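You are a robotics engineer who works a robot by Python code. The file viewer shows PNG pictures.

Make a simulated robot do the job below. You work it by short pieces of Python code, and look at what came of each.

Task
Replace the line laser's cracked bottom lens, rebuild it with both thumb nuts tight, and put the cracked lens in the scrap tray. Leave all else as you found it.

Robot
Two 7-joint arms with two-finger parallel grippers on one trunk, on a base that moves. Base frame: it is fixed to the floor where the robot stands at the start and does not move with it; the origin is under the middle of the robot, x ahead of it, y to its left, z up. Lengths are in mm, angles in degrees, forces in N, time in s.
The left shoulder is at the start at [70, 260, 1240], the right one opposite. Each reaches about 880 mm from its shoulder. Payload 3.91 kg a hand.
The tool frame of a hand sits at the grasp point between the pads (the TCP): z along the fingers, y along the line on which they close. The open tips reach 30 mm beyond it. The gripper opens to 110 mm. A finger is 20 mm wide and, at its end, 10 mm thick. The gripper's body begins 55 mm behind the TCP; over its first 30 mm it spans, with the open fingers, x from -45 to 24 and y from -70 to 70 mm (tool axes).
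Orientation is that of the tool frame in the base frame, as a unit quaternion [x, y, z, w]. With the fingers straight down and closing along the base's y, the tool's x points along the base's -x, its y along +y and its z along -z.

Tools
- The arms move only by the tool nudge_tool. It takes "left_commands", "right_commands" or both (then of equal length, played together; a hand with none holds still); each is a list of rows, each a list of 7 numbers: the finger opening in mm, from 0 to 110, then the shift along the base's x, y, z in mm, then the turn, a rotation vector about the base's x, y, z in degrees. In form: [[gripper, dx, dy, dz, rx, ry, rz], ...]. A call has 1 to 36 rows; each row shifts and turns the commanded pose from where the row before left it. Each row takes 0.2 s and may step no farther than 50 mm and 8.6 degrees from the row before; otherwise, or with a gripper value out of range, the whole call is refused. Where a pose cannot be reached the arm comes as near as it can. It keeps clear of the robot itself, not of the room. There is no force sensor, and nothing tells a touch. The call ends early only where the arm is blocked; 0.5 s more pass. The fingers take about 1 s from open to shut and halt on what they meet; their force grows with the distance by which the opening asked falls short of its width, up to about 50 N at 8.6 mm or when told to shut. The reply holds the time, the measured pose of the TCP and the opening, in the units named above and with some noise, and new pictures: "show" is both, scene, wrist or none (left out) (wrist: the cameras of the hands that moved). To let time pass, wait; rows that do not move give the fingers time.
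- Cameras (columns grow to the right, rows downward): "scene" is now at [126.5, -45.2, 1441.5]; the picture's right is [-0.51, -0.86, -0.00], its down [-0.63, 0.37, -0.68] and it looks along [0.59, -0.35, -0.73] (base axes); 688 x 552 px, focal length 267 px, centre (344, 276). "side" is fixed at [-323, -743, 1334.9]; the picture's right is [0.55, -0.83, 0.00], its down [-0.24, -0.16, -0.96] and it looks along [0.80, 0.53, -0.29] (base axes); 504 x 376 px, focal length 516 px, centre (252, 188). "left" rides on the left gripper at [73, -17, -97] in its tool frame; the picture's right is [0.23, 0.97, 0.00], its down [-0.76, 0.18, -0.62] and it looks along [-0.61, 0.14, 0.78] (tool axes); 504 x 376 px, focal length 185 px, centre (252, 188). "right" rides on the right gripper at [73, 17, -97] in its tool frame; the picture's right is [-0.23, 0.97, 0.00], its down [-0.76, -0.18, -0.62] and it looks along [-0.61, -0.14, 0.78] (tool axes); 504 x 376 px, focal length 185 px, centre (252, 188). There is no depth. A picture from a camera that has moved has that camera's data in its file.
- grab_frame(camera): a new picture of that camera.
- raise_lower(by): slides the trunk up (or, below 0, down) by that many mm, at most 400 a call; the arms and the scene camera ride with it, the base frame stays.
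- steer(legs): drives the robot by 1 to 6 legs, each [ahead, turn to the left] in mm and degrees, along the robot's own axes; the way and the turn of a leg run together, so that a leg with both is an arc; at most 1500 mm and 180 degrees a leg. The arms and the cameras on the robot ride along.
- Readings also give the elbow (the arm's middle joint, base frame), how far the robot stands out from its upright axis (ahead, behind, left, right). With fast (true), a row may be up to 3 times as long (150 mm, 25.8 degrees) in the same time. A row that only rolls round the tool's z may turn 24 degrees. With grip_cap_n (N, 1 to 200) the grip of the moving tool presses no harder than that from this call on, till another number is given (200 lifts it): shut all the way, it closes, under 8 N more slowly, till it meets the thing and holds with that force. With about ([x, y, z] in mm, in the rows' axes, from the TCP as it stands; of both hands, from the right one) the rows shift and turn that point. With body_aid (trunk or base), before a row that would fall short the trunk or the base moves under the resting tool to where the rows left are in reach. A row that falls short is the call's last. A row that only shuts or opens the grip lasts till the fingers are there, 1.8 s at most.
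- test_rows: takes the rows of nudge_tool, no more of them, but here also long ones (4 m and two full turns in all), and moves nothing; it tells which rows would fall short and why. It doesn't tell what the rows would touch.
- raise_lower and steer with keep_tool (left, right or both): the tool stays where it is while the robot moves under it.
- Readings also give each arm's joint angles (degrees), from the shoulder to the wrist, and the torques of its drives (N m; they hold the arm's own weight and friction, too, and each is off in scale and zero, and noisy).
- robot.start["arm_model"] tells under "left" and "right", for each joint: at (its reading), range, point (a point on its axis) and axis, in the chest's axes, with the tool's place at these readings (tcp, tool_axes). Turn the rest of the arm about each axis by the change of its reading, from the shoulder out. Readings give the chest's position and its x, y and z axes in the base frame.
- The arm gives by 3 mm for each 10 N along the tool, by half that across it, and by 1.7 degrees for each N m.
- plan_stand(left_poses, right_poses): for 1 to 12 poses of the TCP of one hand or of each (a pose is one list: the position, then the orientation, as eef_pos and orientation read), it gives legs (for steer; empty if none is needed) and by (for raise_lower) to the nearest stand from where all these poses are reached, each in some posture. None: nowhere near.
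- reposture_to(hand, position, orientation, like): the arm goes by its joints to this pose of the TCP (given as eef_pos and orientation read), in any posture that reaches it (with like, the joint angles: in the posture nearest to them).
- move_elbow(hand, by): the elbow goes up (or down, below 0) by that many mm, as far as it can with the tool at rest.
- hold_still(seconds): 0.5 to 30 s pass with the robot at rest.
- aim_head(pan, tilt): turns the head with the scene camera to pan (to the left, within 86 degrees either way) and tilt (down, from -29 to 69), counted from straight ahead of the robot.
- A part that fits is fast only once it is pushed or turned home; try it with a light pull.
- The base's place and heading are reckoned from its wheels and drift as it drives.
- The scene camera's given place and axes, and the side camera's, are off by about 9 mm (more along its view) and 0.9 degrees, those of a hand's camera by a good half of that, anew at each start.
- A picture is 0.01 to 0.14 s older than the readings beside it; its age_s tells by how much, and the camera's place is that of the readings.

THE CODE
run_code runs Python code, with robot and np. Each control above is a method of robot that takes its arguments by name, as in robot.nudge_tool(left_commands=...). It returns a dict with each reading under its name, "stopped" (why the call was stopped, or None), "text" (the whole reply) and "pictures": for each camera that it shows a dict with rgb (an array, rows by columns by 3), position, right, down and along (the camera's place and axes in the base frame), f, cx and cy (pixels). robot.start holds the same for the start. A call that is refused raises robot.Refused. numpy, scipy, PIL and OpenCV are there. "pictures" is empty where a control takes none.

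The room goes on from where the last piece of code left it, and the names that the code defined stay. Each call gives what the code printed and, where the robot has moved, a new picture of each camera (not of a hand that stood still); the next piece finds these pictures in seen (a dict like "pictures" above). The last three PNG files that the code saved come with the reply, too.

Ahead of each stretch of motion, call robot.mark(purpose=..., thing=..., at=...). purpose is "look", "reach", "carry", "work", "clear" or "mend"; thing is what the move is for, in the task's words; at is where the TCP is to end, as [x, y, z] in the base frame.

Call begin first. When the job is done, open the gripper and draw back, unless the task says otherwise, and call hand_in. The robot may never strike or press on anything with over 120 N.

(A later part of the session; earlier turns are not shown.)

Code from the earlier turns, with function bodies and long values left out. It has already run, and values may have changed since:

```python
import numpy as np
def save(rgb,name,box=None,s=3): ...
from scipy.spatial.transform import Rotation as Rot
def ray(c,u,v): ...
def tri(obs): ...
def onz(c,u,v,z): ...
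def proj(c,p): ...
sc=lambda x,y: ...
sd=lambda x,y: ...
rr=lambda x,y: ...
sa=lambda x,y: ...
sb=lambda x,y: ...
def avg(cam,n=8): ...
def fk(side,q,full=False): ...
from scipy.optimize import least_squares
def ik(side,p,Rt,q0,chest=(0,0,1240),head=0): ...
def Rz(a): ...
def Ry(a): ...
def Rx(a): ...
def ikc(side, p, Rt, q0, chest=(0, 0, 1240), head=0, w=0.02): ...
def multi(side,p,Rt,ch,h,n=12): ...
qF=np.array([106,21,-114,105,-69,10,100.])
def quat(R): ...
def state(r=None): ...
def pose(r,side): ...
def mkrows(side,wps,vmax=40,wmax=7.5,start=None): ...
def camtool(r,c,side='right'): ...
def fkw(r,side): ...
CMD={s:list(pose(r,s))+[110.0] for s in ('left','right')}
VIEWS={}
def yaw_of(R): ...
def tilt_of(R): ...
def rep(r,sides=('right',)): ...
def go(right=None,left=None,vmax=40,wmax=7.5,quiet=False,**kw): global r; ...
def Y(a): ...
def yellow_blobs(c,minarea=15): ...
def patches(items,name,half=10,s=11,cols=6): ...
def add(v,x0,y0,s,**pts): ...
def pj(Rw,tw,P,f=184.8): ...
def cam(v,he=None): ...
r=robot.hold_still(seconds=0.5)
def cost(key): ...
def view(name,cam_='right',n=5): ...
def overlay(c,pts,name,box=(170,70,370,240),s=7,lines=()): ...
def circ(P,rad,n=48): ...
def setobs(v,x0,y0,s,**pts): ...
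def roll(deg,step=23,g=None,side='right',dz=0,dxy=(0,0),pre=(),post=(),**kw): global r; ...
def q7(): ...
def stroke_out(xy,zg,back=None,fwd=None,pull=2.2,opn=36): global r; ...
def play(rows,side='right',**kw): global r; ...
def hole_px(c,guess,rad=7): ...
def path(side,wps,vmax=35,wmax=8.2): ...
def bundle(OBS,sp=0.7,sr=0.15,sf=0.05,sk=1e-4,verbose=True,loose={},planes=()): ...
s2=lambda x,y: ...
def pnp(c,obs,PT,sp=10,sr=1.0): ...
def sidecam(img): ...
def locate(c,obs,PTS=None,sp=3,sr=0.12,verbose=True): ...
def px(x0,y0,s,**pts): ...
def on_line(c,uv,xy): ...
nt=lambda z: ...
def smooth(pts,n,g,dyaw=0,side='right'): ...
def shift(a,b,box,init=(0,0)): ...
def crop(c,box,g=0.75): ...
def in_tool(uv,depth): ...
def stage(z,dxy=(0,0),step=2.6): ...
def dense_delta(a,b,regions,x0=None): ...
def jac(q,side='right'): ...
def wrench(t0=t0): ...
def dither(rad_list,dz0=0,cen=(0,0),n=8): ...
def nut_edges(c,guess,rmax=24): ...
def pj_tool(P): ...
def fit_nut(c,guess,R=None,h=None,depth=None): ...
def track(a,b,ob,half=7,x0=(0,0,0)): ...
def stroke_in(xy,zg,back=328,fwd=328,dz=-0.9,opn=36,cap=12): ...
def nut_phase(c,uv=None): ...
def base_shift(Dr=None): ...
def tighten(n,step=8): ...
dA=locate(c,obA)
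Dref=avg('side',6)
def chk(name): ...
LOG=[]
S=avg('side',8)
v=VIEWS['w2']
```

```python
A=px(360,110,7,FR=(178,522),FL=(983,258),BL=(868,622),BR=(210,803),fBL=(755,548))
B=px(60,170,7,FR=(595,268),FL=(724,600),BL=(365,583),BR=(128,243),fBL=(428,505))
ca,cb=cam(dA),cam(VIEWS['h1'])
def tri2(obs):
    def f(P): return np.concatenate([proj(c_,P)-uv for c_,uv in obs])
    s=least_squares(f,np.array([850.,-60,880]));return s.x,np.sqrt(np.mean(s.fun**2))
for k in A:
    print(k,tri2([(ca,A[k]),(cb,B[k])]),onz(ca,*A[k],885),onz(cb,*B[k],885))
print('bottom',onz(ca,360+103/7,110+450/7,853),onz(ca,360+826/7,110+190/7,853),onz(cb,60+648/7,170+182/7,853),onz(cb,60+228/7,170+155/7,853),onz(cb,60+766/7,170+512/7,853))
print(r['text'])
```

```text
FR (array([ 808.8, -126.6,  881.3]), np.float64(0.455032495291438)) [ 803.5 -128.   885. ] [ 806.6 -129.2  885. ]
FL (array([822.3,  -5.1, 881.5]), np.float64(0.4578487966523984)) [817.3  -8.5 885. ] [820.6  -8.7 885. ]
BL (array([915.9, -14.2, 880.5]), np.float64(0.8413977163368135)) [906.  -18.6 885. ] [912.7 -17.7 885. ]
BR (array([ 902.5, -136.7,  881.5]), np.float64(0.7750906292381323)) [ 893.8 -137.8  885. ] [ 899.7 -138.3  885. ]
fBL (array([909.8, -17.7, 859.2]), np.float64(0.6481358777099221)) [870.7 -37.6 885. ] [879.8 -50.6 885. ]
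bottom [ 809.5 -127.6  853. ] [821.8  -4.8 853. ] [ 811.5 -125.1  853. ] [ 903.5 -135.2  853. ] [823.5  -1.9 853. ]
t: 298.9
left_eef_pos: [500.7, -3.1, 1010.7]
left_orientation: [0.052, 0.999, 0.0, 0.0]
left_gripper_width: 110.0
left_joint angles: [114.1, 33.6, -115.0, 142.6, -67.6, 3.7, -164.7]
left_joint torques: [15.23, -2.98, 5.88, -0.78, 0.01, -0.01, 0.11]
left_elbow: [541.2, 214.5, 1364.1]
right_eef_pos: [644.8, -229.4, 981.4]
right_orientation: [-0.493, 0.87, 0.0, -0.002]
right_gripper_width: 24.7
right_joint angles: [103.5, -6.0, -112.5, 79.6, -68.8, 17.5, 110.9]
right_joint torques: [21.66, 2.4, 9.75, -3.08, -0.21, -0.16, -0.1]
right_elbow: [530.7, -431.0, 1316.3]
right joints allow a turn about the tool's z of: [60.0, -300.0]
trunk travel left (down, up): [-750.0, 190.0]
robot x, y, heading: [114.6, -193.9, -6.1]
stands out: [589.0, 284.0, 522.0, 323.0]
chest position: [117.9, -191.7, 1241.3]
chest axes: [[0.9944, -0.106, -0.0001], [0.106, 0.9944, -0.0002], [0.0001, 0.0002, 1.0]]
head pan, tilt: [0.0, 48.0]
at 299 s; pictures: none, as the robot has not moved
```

```python
TC=np.array([862.4,-70.7])
print(proj(ca,np.array([640,-620,871.5])));overlay(ca,{'L':np.array([640,-620,871.5])},'t1.png',box=(60,210,120,260),s=12)
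def q_at(p,yaw,head):
    ch=np.array([114.6,-193.9,1240])+Rz(head)@np.array([3.2,2.5,0])
    q,e,pts=ikc('right',p,Y(yaw),qF,ch,head);return q.round(0),round(e,2),np.array(pts).round(0)
for head in (14,19,24,29):
    for z in (892,960):
        q,e,pts=q_at([TC[0]-5,TC[1]-10,z],174,head);print(head,z,q,e,pts[3],pts[5])
Rq=Rot.from_matrix(Y(174)).as_quat()
try: print(robot.plan_stand(right_poses=[[857.,-80.,892.,*map(float,Rq)],[857.,-80.,960.,*map(float,Rq)]])['text'])
except Exception as e: print(e)
p0=CMD['right'][0]
rowsL=smooth([(p0[0],p0[1],1008),(p0[0],p0[1],1026),(643,-380,1022),(640,-600,985),(640,-620,935),(640,-620,892.3)],22,44,dyaw=85)
print((p0+np.cumsum(np.array(rowsL)[:,1:4],0)).round(0))
print(robot.test_rows(right_commands=[[float(x) for x in w] for w in rowsL])['text'])
```

```text
[ 84.9 236.8]
14 892 [  86.  -14. -147.   20.  -47.   45.  -11.] 39.25 [ 571. -233. 1191.] [ 815. -112. 1084.]
14 960 [  93.  -14. -147.   23.  -51.   50.  -12.] 34.07 [ 574. -232. 1236.] [ 820. -108. 1150.]
19 892 [  87.   -9. -147.   21.  -50.   47.  -12.] 24.51 [ 590. -220. 1193.] [ 831. -100. 1084.]
19 960 [  94.   -9. -147.   24.  -55.   51.  -14.] 20.08 [ 593. -219. 1239.] [ 836.  -97. 1150.]
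24 892 [  87.   -4. -147.   22.  -53.   48.  -14.] 10.2 [ 609. -205. 1195.] [ 846.  -89. 1083.]
24 960 [  94.   -4. -147.   26.  -59.   51.  -16.] 6.51 [ 612. -205. 1242.] [ 850.  -86. 1150.]
29 892 [  89.    3. -142.   30.  -56.   43.  -15.] 0.03 [ 636. -204. 1211.] [ 857.  -81. 1082.]
29 960 [  97.    5. -139.   36.  -63.   42.  -17.] 0.02 [ 642. -213. 1264.] [ 857.  -81. 1150.]
legs: [[0.0, 60.0]]
by: 0.0
[[ 645. -231.  989.]
 [ 645. -231. 1000.]
 [ 645. -231. 1015.]
 [ 645. -246. 1023.]
 [ 645. -267. 1024.]
 [ 644. -292. 1024.]
 [ 644. -319. 1024.]
 [ 643. -348. 1022.]
 [ 643. -378. 1019.]
 [ 643. -410. 1015.]
 [ 642. -441. 1011.]
 [ 642. -473. 1006.]
 [ 641. -505. 1001.]
 [ 641. -535.  995.]
 [ 641. -563.  988.]
 [ 640. -588.  978.]
 [ 640. -608.  964.]
 [ 640. -615.  944.]
 [ 640. -619.  926.]
 [ 640. -620.  911.]
 [ 640. -620.  900.]
 [ 640. -620.  892.]]
every row is in reach
at 299 s; pictures: scene, side, t1.png
```

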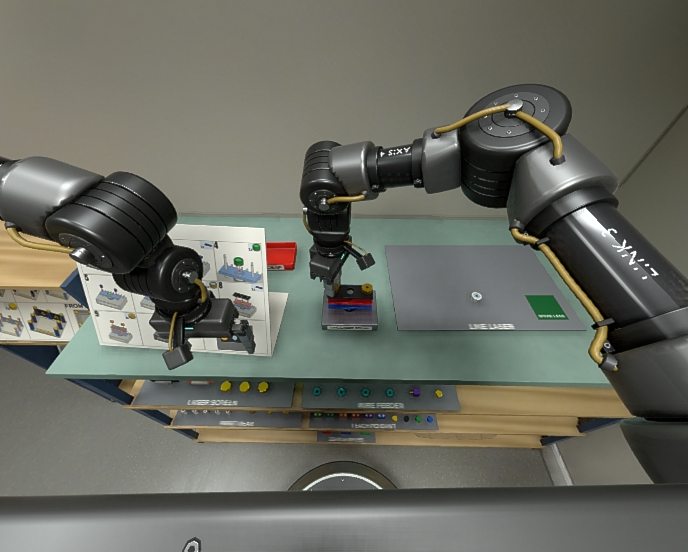

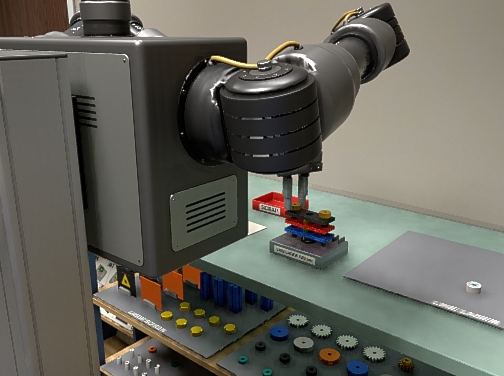

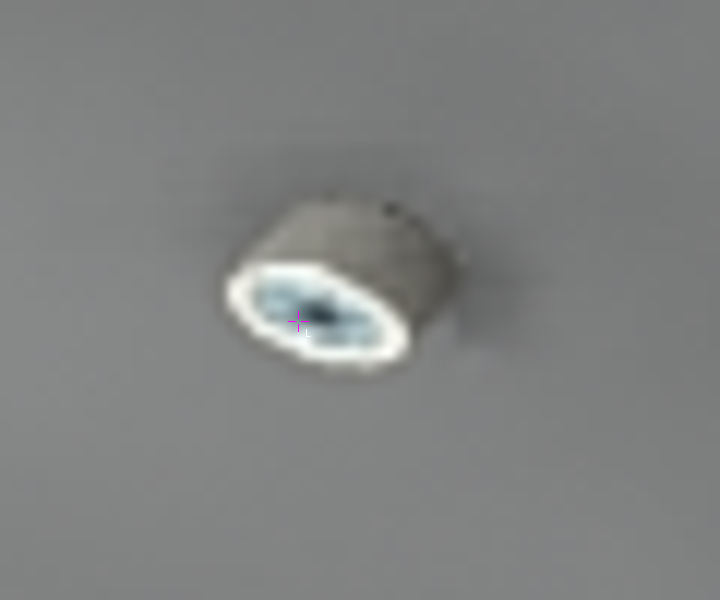

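```python
robot.mark(purpose='clear',thing='left thumb nut',at=[645,-231.4,1015])
play([[42,0,0,0,0,0,0]],grip_cap_n=20)
robot.mark(purpose='reach',thing='cracked lens',at=[640,-620,892.5])
p0=CMD['right'][0]
play(smooth([(p0[0],p0[1],1008),(p0[0],p0[1],1026),(643,-380,1022),(640,-600,985),(640,-620,940),(640,-620,892.5)],22,42,dyaw=70))
c=view('m1',n=6)
overlay(cam(c),{'L':np.array([640,-620,871.5])},'m1.png',box=(190,120,330,240),s=7)
S=avg('side',8);save(S['rgb'],'side_z.png',box=(250,180,370,280),s=10)
print(base_shift())
```

```text
t=299.8 right p=[ 644.3 -229.7  981.5] d=[-0.7  1.7  0.4] yaw=59.1 dyaw=[-0.1  0.2  0.1] w=41.5 q=[103.5, -5.9, -112.4, 79.8, -68.9, 17.4, 111.1] tq=[21.26, 1.64, 9.86, -3.52, -0.01, -0.08, -0.3] stop=None
t=304.6 right p=[ 640.1 -619.3  890.8] d=[ 0.1  0.7 -1.7] yaw=128.7 dyaw=[-0.  -0.  -0.3] w=41.5 q=[98.8, 38.0, -126.8, 84.9, -59.3, 9.7, 2.4] tq=[20.64, -3.14, 9.45, -2.67, -0.06, -0.05, -0.3] stop=None
([0.01, -0.04, 0.966], [-0.17, -0.3, 0.886], [0.01, 0.04, 0.996])
at 305 s; pictures: scene, right, side, m1.png, side_z.png
```

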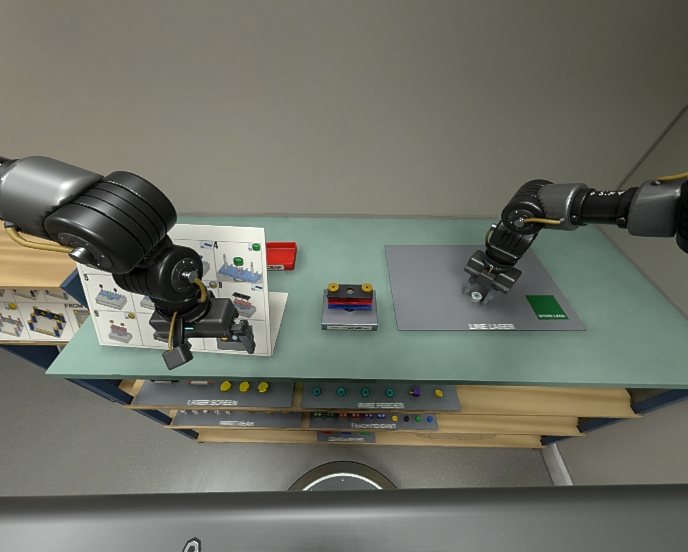

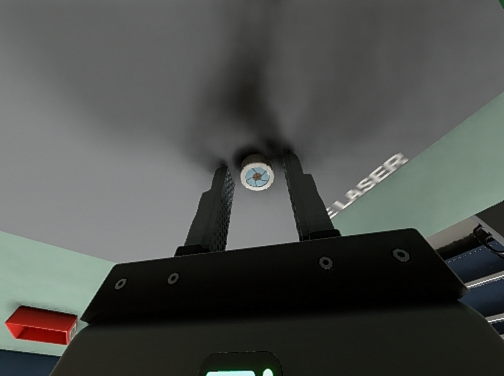

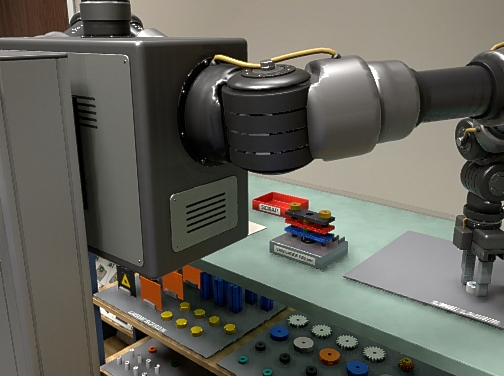

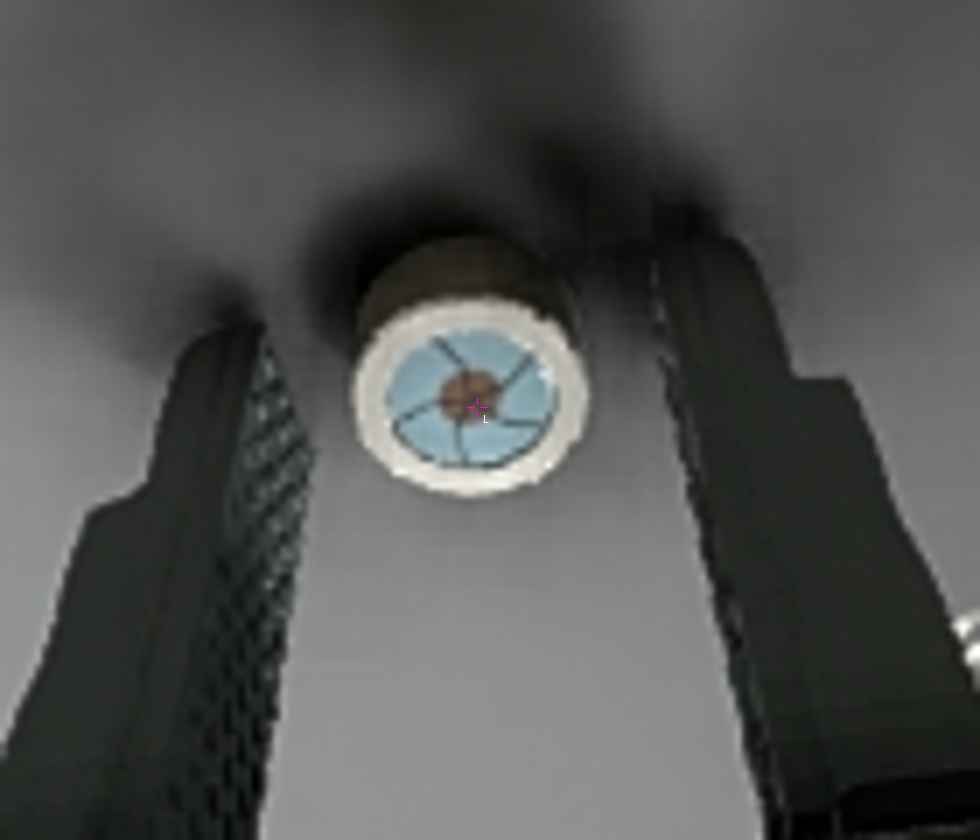

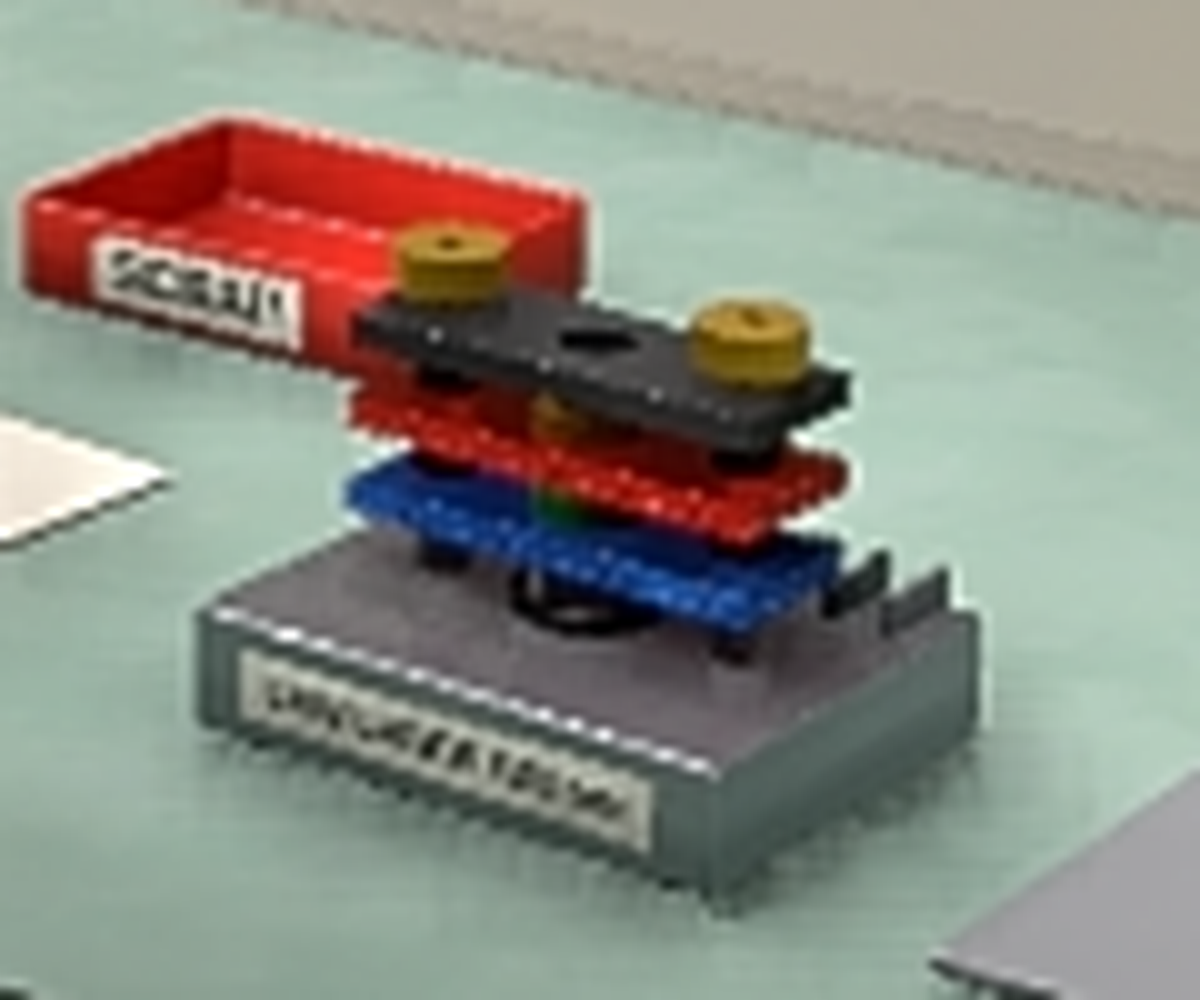

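```python
play([[0,0,0,0,0,0,0]],grip_cap_n=20)
assert 23.5<r['right_gripper_width']<26
c=view('m2',n=4)
robot.mark(purpose='carry',thing='cracked lens',at=[860,-73,893])
Bc=np.array([114.6,-193.9,0]);pre=Bc+Rz(-45)@(np.array([860,-73,965])-Bc);print(pre)
play(smooth([(640,-620,935),(670,-626,965),pre],8,0))
c=view('m3',n=4);save(c['rgb'],'m3.png',box=(190,120,330,240),s=6)
# clearance of the arm to the card's upper right corner and edge during the turn
q=np.array(r['right_joint angles']);t,R_,pts=fk('right',q,True)
ch=np.array(r['chest position']);W=np.array([Rz(-6.1)@x+ch for x in pts]);print(W.round(0),r['right_elbow'])
def segd(a,b,p): u=np.clip((p-a)@(b-a)/((b-a)@(b-a)+1e-9),0,1);return np.linalg.norm(a+u*(b-a)-p)
edge=[np.array([535,-75,863.])*(1-s)+np.array([672,-103,1123.])*s for s in np.linspace(0,1,11)]+[np.array([672,-103,1123.])+np.array([0.11,1,0])*s for s in (30,60,100)]
for a in (30,40,45,48):
    Wa=[Bc+Rz(a)@(x-Bc) for x in list(W)+[np.array(CMD['right'][0])]]
    print(a,round(min(segd(Wa[i],Wa[i+1],p) for i in range(len(Wa)-1) for p in edge)),np.round(Wa[3]),np.round(Wa[-1]))
```

```text
t=306.1 right p=[ 640.  -619.7  890.9] d=[ 0.   0.3 -1.6] yaw=128.7 dyaw=[-0.   0.3 -0.3] w=24.7 q=[98.8, 38.0, -126.7, 84.8, -59.5, 9.8, 2.3] tq=[20.72, -3.26, 9.61, -2.67, -0.04, -0.06, -0.3] stop=None
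[ 727.2 -635.5  965. ]
t=308.2 right p=[ 725.9 -635.   964.7] d=[-1.3  0.5 -0.3] yaw=128.8 dyaw=[-0.1  0.  -0.2] w=24.7 q=[102.1, 25.9, -129.3, 57.3, -66.2, 27.1, -11.6] tq=[23.64, -3.74, 7.73, -4.97, 0.07, -0.03, -0.26] stop=None
[[ 168. -386. 1239.]
 [ 160. -458. 1239.]
 [ 254. -518. 1261.]
 [ 490. -637. 1294.]
 [ 711. -603. 1225.]
 [ 727. -634. 1155.]
 [ 727. -634. 1100.]] [490.6, -638.7, 1295.1]
30 242 [ 661. -390. 1294.] [ 866. -270.  965.]
40 184 [ 687. -292. 1294.] [ 868. -138.  965.]
45 166 [ 694. -242. 1294.] [860. -73. 965.]
48 161 [ 695. -212. 1294.] [853. -34. 965.]
at 308 s; pictures: scene, right, side, m3.png
```

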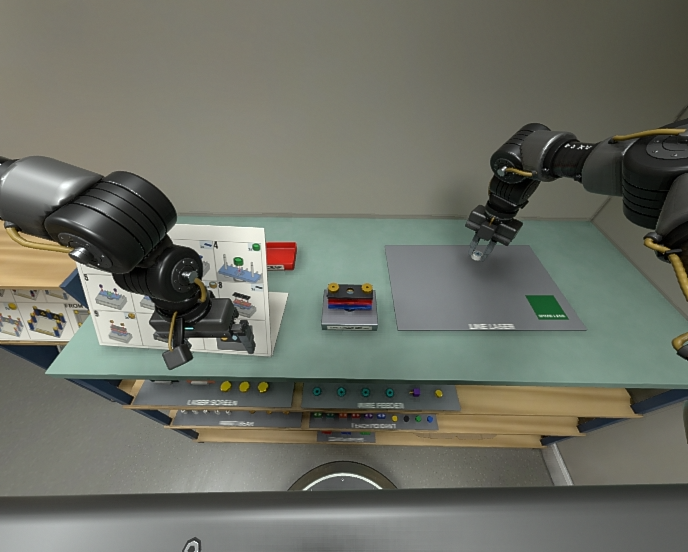

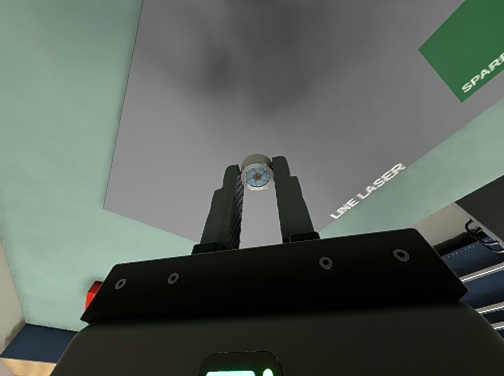

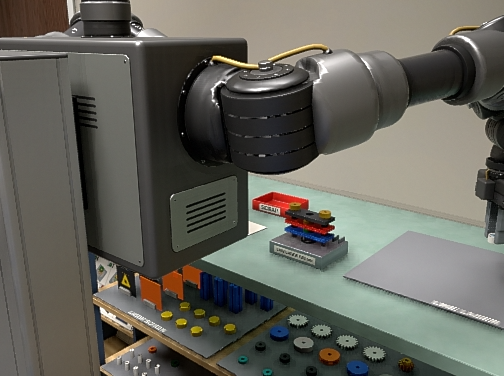

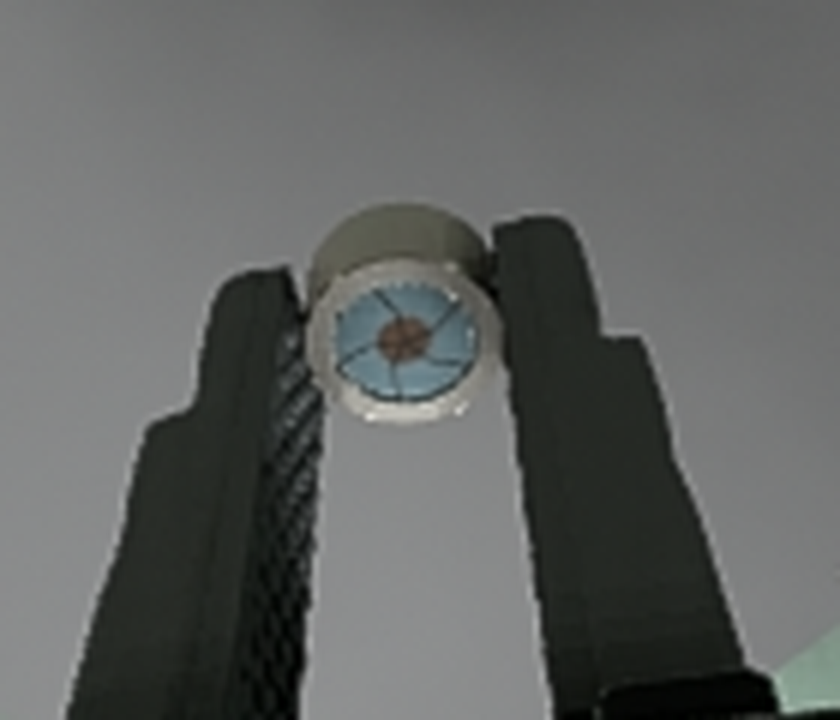

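```python
L=avg('left',3);save(crop(L,(0,0,504,376),0.7),'left.png',s=2)
st=robot.start['pictures']
print(st.keys(),robot.start['left_elbow'],robot.start['stands out'],robot.start['left_eef_pos'])
save(st['side']['rgb'],'side0.png',s=2)
if 'left' in st: save(crop(st['left'],(0,0,504,376),0.7),'left0.png',s=2)
```

```text
dict_keys(['scene', 'right', 'left', 'side']) [427.7, 248.3, 1360.1] [506.0, 284.0, 328.0, 614.0] [385.5, 36.8, 999.8]
at 308 s; pictures: left.png, side0.png, left0.png
```

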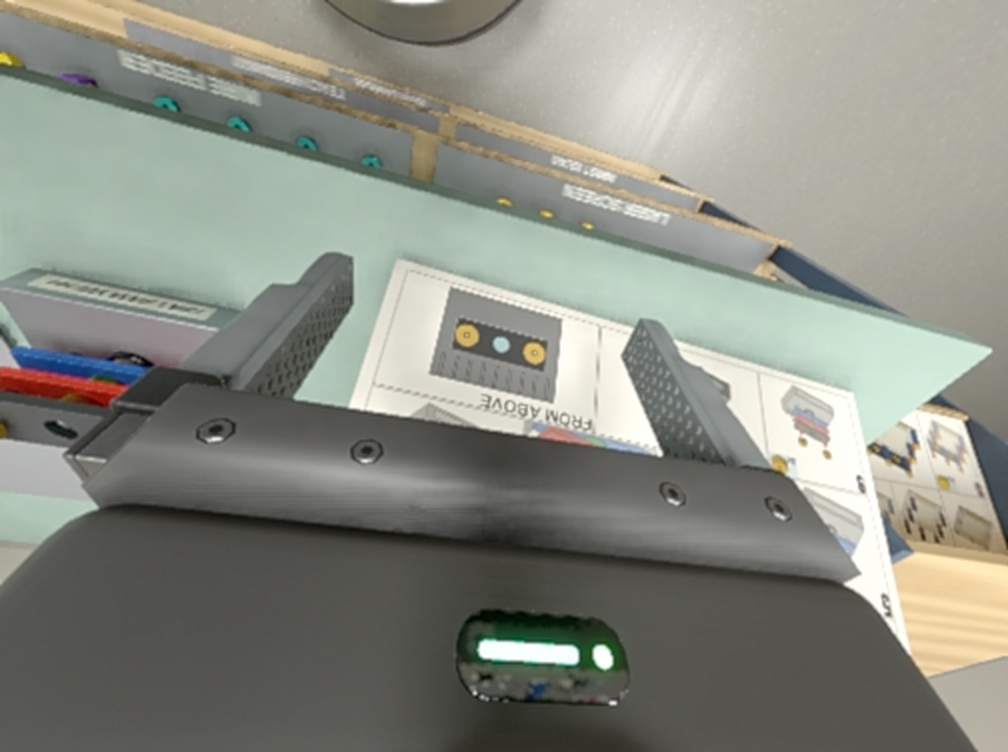

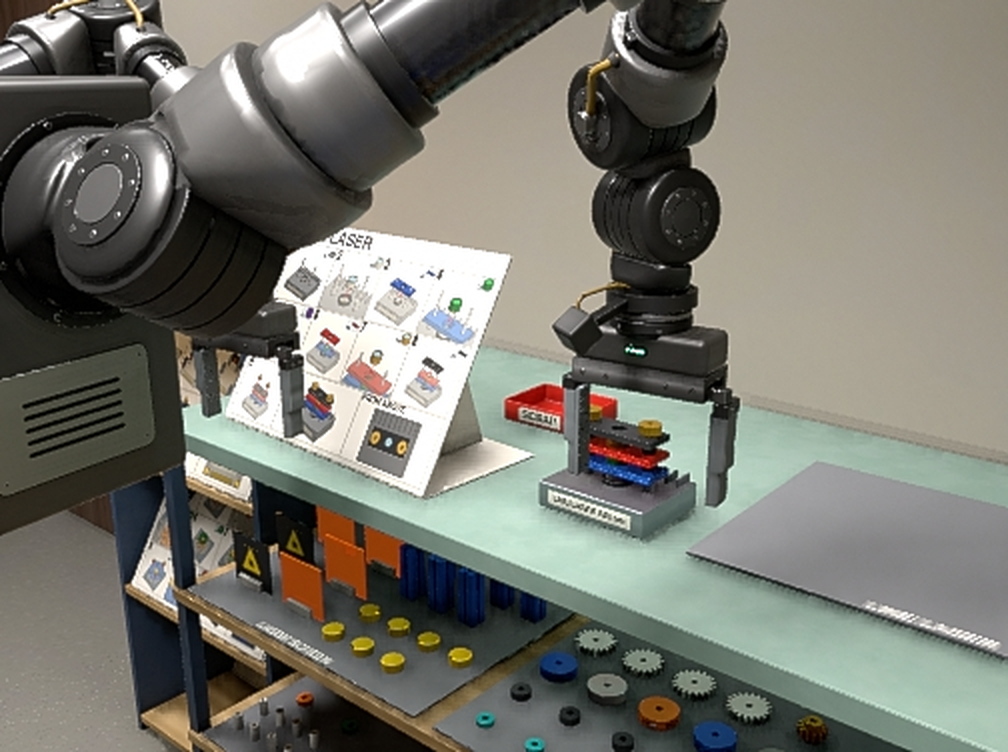

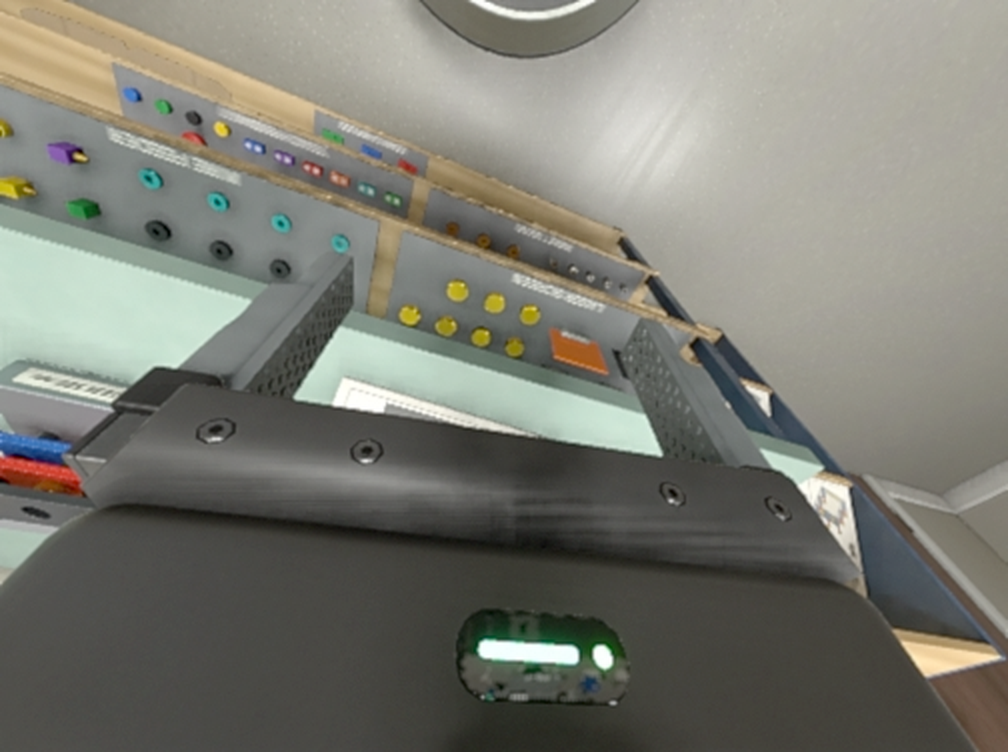

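```python
r_before=r
r=robot.steer(legs=[[0,45]])
print(r['text'])
p,R_=pose(r,'right');CMD['right']=[np.array(p,float),R_,0.0]
pl,Rl=pose(r,'left');CMD['left']=[np.array(pl,float),Rl,110.0]
c=view('m4',n=6)
save(crop(c,(130,50,380,260),0.7),'m4.png',s=5)
```

```text
t: 311.3
left_eef_pos: [245.4, 216.5, 1010.3]
left_orientation: [-0.346, 0.938, 0.001, 0.0]
left_gripper_width: 110.0
left_joint angles: [114.2, 33.6, -114.9, 142.6, -67.7, 3.8, -164.7]
left_joint torques: [14.68, -1.57, 5.86, -0.43, -0.12, -0.04, 0.04]
left_elbow: [114.9, 392.3, 1364.7]
right_eef_pos: [857.9, -53.3, 966.2]
right_orientation: [0.999, -0.041, 0.0, 0.0]
right_gripper_width: 24.7
right_joint angles: [102.0, 25.9, -129.2, 57.2, -66.2, 27.1, -11.6]
right_joint torques: [23.86, -3.45, 7.58, -5.13, 0.01, -0.04, -0.31]
right_elbow: [696.5, -229.4, 1297.0]
trunk travel left (down, up): [-750.0, 190.0]
robot x, y, heading: [121.5, -192.6, 40.3]
stands out: [714.0, 284.0, 522.0, 485.0]
chest position: [118.5, -191.9, 1239.3]
chest axes: [[0.7604, 0.6495, -0.0002], [-0.6495, 0.7604, 0.0004], [0.0004, -0.0002, 1.0]]
head pan, tilt: [0.0, 48.0]
at 311 s; pictures: scene, right, left, side, m4.png
```

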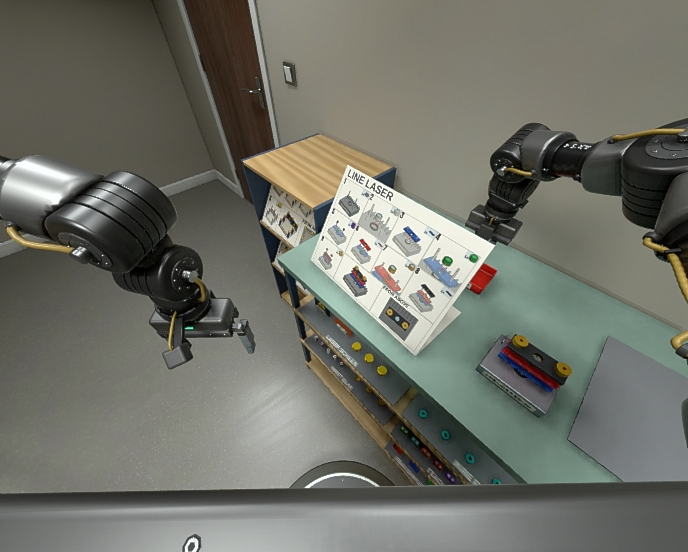

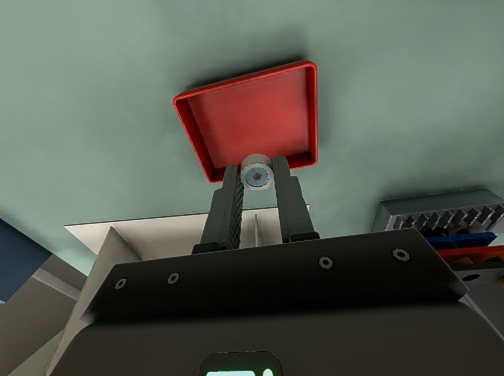

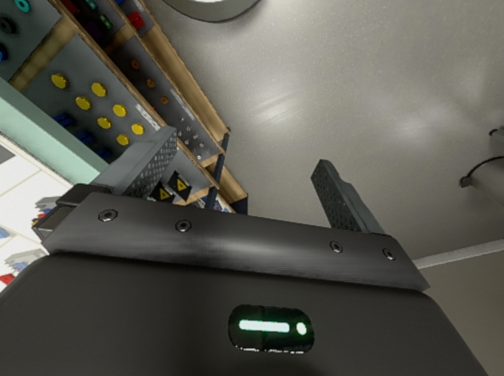

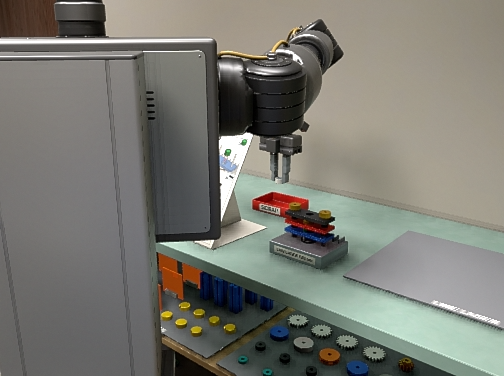

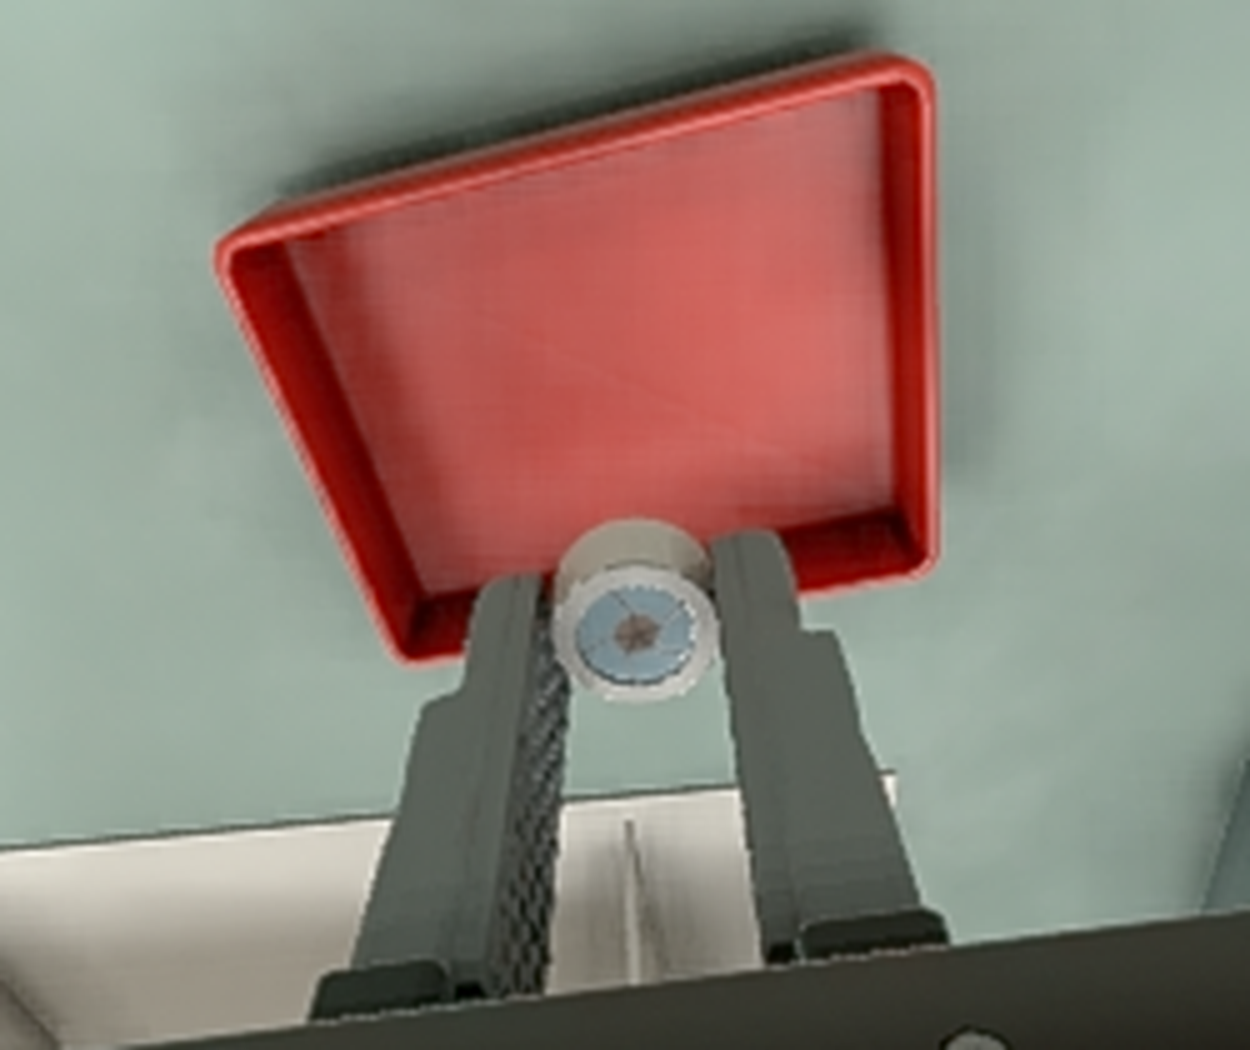

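```python
cc=cam(c)
C=px(130,50,5,BL=(208,243),BR=(937,48),FR=(941,573),FL=(397,668))
P={k:onz(cc,*uv,881.5) for k,uv in C.items()};print(P);cen=np.mean(list(P.values()),0);print('centre',cen)
# floor corners: they lie under the rim's inner corners
F=px(130,50,5,FR=(897,508),FL=(424,598))
for z in (852,855,858,861): print(z,[onz(cc,*uv,z) for uv in F.values()])
# floor height from the older views: far inner floor edge
for z in (854,856,858,860): print(z,onz(ca,360+755/7,110+548/7,z),onz(ca,360+208/7,110+710/7,z),onz(cb,60+428/7,170+505/7,z),onz(cb,60+275/7,170+255/7,z))
print(np.round(CMD['right'][0],1),c['p'])
save(crop(avg('scene',6),(300,155,505,365),0.85),'card.png',s=6)
```

```text
{'BL': array([919.7,   6.6, 881.5]), 'BR': array([ 909.3, -118.4,  881.5]), 'FR': array([ 813. , -109.7,  881.5]), 'FL': array([824.6,  16.1, 881.5])}
centre [866.6 -51.3 881.5]
852 [array([ 814.5, -107. ,  852. ]), array([825.2,  14.5, 852. ])]
855 [array([ 816.3, -106.5,  855. ]), array([826.7,  13.1, 855. ])]
858 [array([ 818. , -106.1,  858. ]), array([828.3,  11.8, 858. ])]
861 [array([ 819.7, -105.6,  861. ]), array([829.9,  10.5, 861. ])]
854 [915.3 -14.3 854. ] [ 904.3 -123.9  854. ] [918.8  -8.  854. ] [ 908.7 -105.5  854. ]
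856 [912.4 -15.8 856. ] [ 901.6 -124.5  856. ] [916.3 -10.8 856. ] [ 906.3 -107.4  856. ]
858 [909.5 -17.3 858. ] [ 898.8 -125.   858. ] [913.8 -13.5 858. ] [ 903.9 -109.2  858. ]
860 [906.7 -18.8 860. ] [ 896.  -125.6  860. ] [911.3 -16.3 860. ] [ 901.5 -111.1  860. ]
[857.9 -53.3 966.2] [858.2 -53.7 965.9]
at 311 s; pictures: card.png
```

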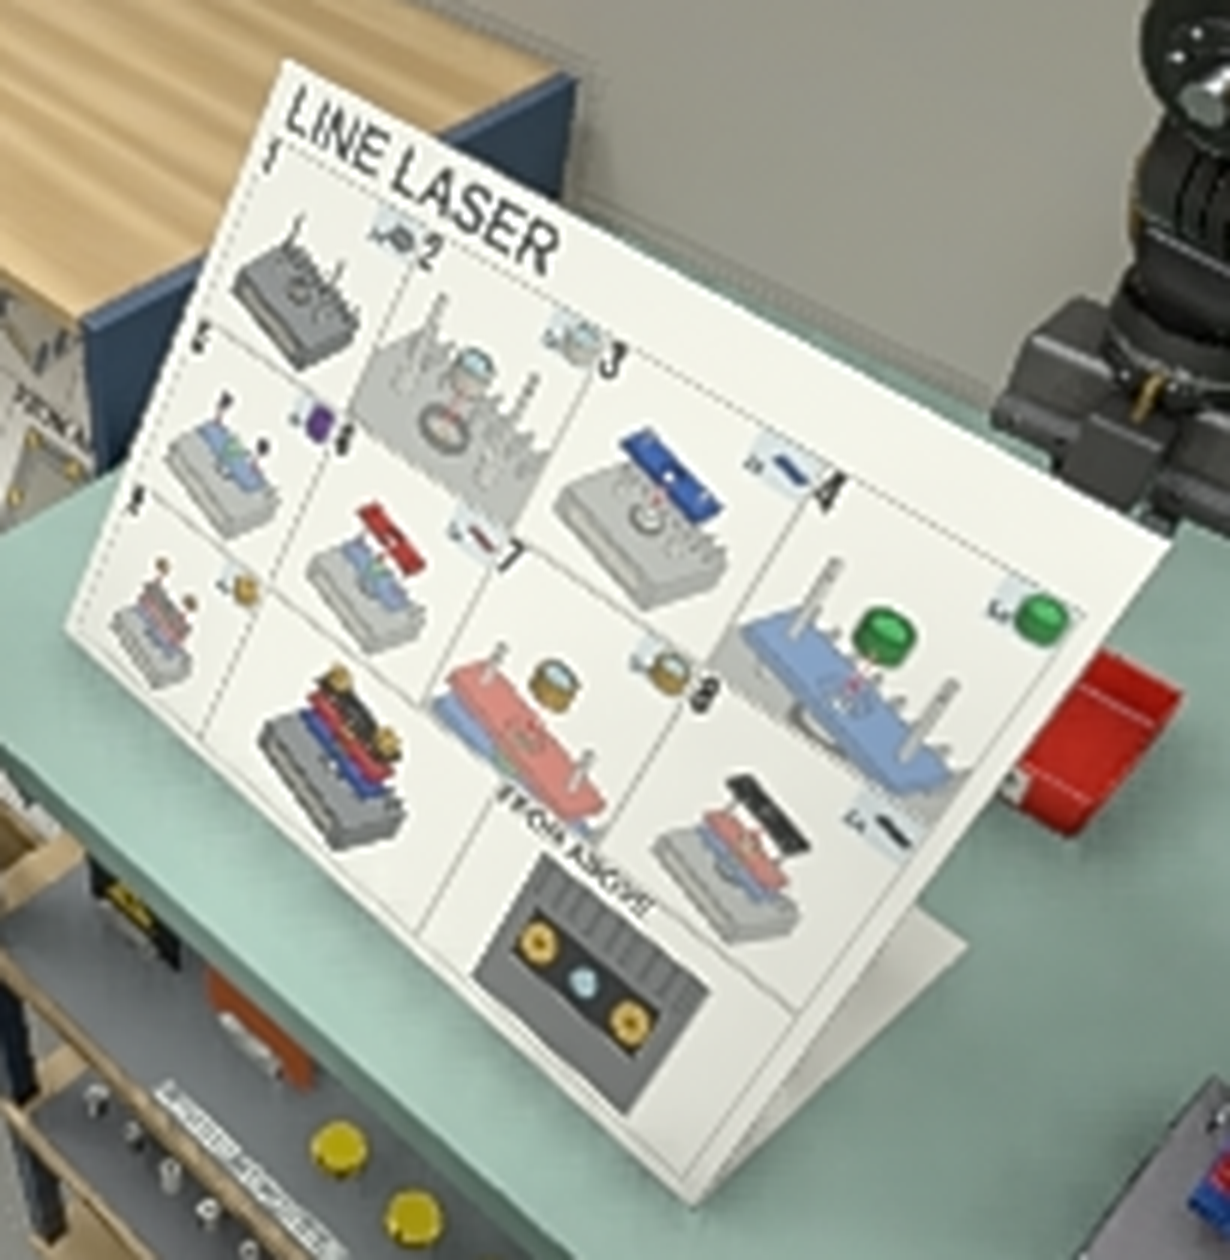

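```python
robot.mark(purpose='carry',thing='cracked lens',at=[862,-54,891.5])
rows=smooth([(862,-54,930),(862,-54,891.5)],8,0)
tx=robot.test_rows(right_commands=[[float(x) for x in w] for w in rows])['text'];print(tx)
assert 'every row' in tx
t0n=np.array(r['right_joint torques'])
play(rows)
print(r['right_elbow'])
c=view('m5',n=6)
save(crop(c,(110,30,400,280),0.7),'m5.png',s=4)
S=avg('side',6);save(S['rgb'],'side_z.png',box=(230,140,370,280),s=8)
```

```text
every row is in reach
t=313.3 right p=[862.  -53.  891.3] d=[ 0.   1.  -0.2] yaw=175.3 dyaw=[0. 0. 0.] w=24.7 q=[92.1, 24.2, -126.5, 49.0, -62.8, 24.1, -14.8] tq=[24.46, -1.33, 6.72, -4.66, 0.05, -0.12, -0.3] stop=None
[696.9, -213.6, 1233.9]
at 313 s; pictures: scene, right, side, m5.png, side_z.png
```

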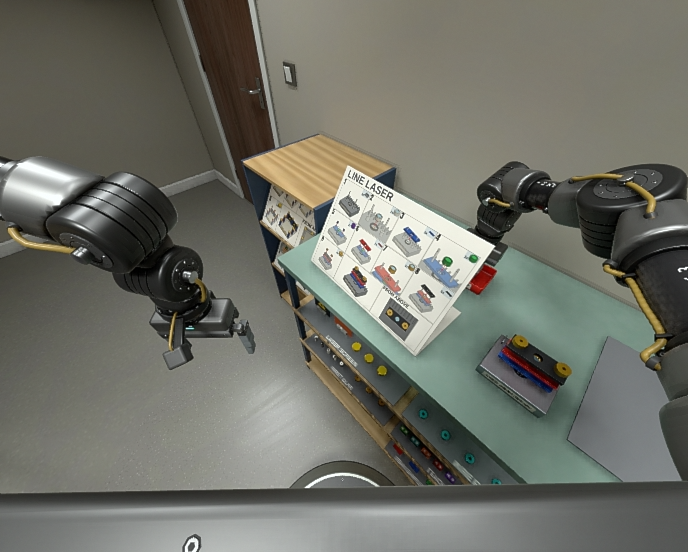

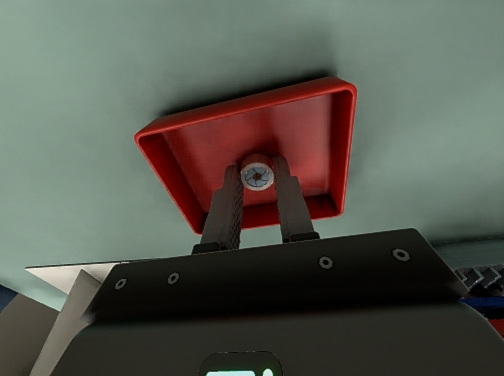

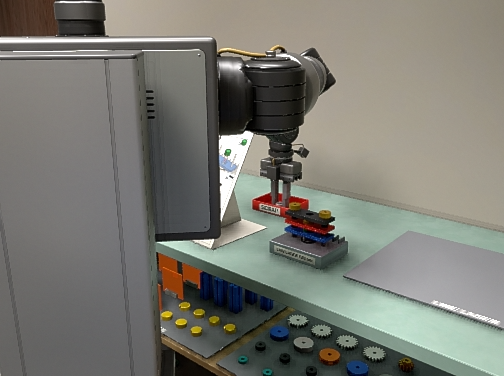

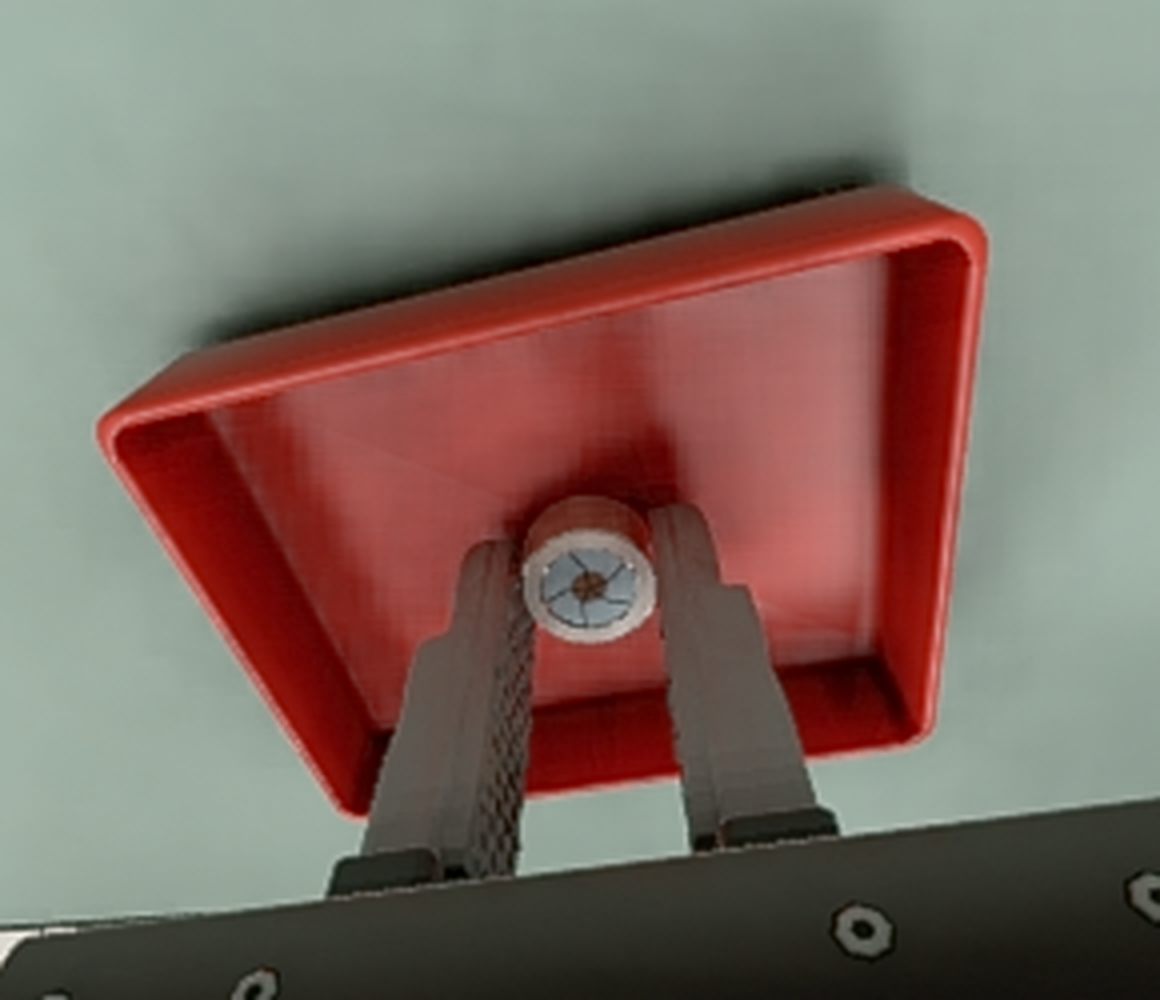

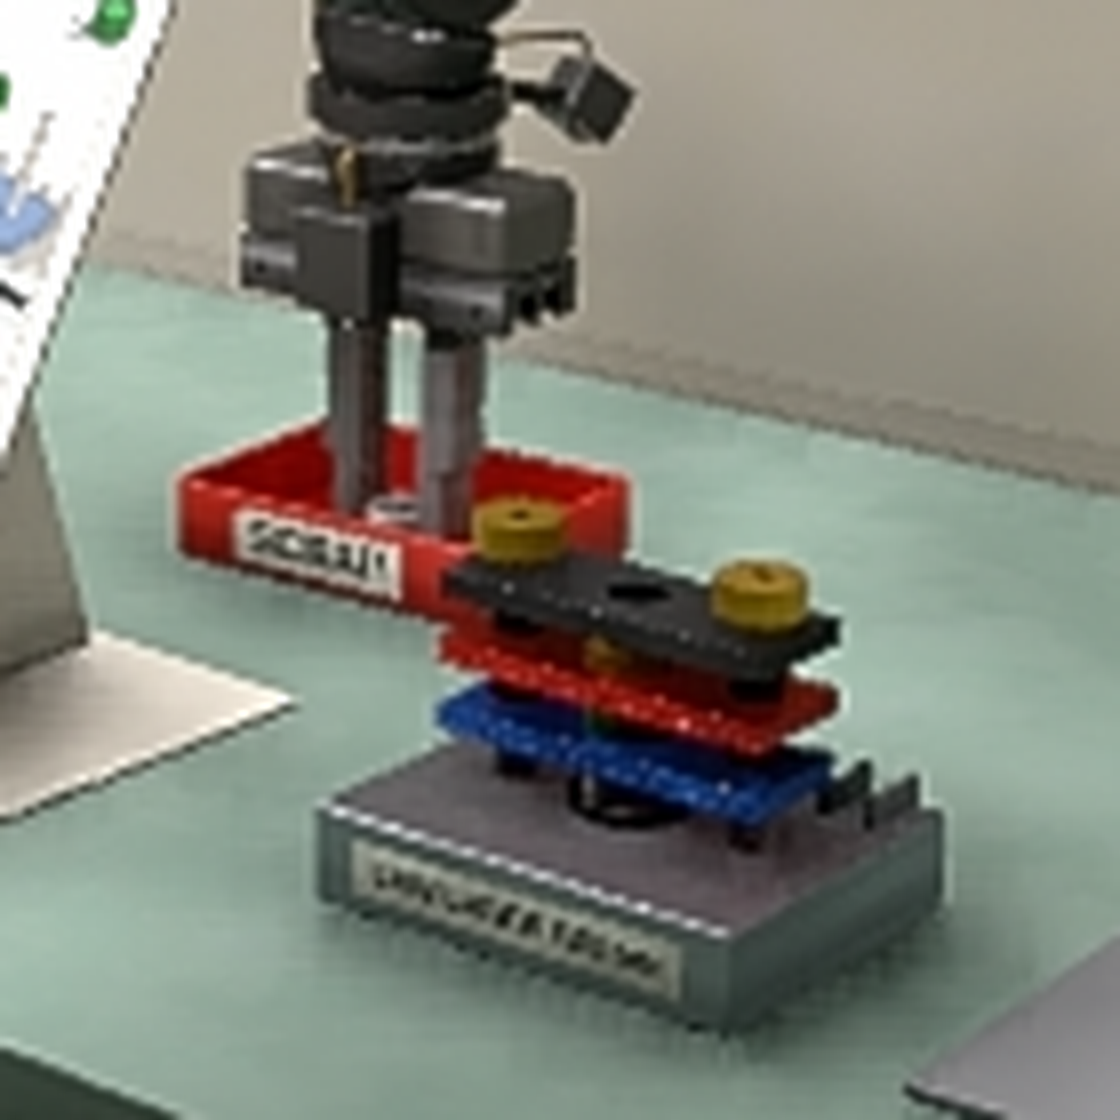

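```python
robot.mark(purpose='clear',thing='cracked lens',at=[852,-110,1040])
rows=smooth([(862,-54,960),(860,-62,1000),(852,-110,1040)],10,44)
z=891.5
for w in rows:
    z+=w[3]
    if z>945: w[0]=90
rows=[[44,0,0,0,0,0,0]]+rows
tx=robot.test_rows(right_commands=[[float(x) for x in w] for w in rows])['text'];assert 'every row' in tx,tx
play(rows)
c=view('m6',n=8)
save(crop(c,(130,40,480,280),0.7),'m6.png',s=3.5)
S=avg('side',8);save(S['rgb'],'side_z.png',box=(190,140,370,280),s=7)
E=avg('scene',8);save(crop(E,(440,240,640,440),0.75),'scene_z.png',s=6)
print(shift(Dref,S,(267,238,292,258)),shift(Dref,S,(335,234,351,256)),shift(Dref,S,(249,194,280,218)))
```

```text
t=316.3 right p=[ 852.5 -109.4 1039.6] d=[ 0.5  0.6 -0.4] yaw=175.4 dyaw=[-0.  -0.1  0.1] w=89.7 q=[110.4, 36.1, -122.7, 68.7, -76.9, 22.5, -14.4] tq=[22.35, -4.95, 9.65, -3.67, -0.04, -0.21, -0.23] stop=None
[0.05, -0.05, 0.908] [0.06, 0.13, 0.988] [-0.09, -0.03, 0.953]
at 316 s; pictures: scene, right, side, m6.png, side_z.png, scene_z.png
```

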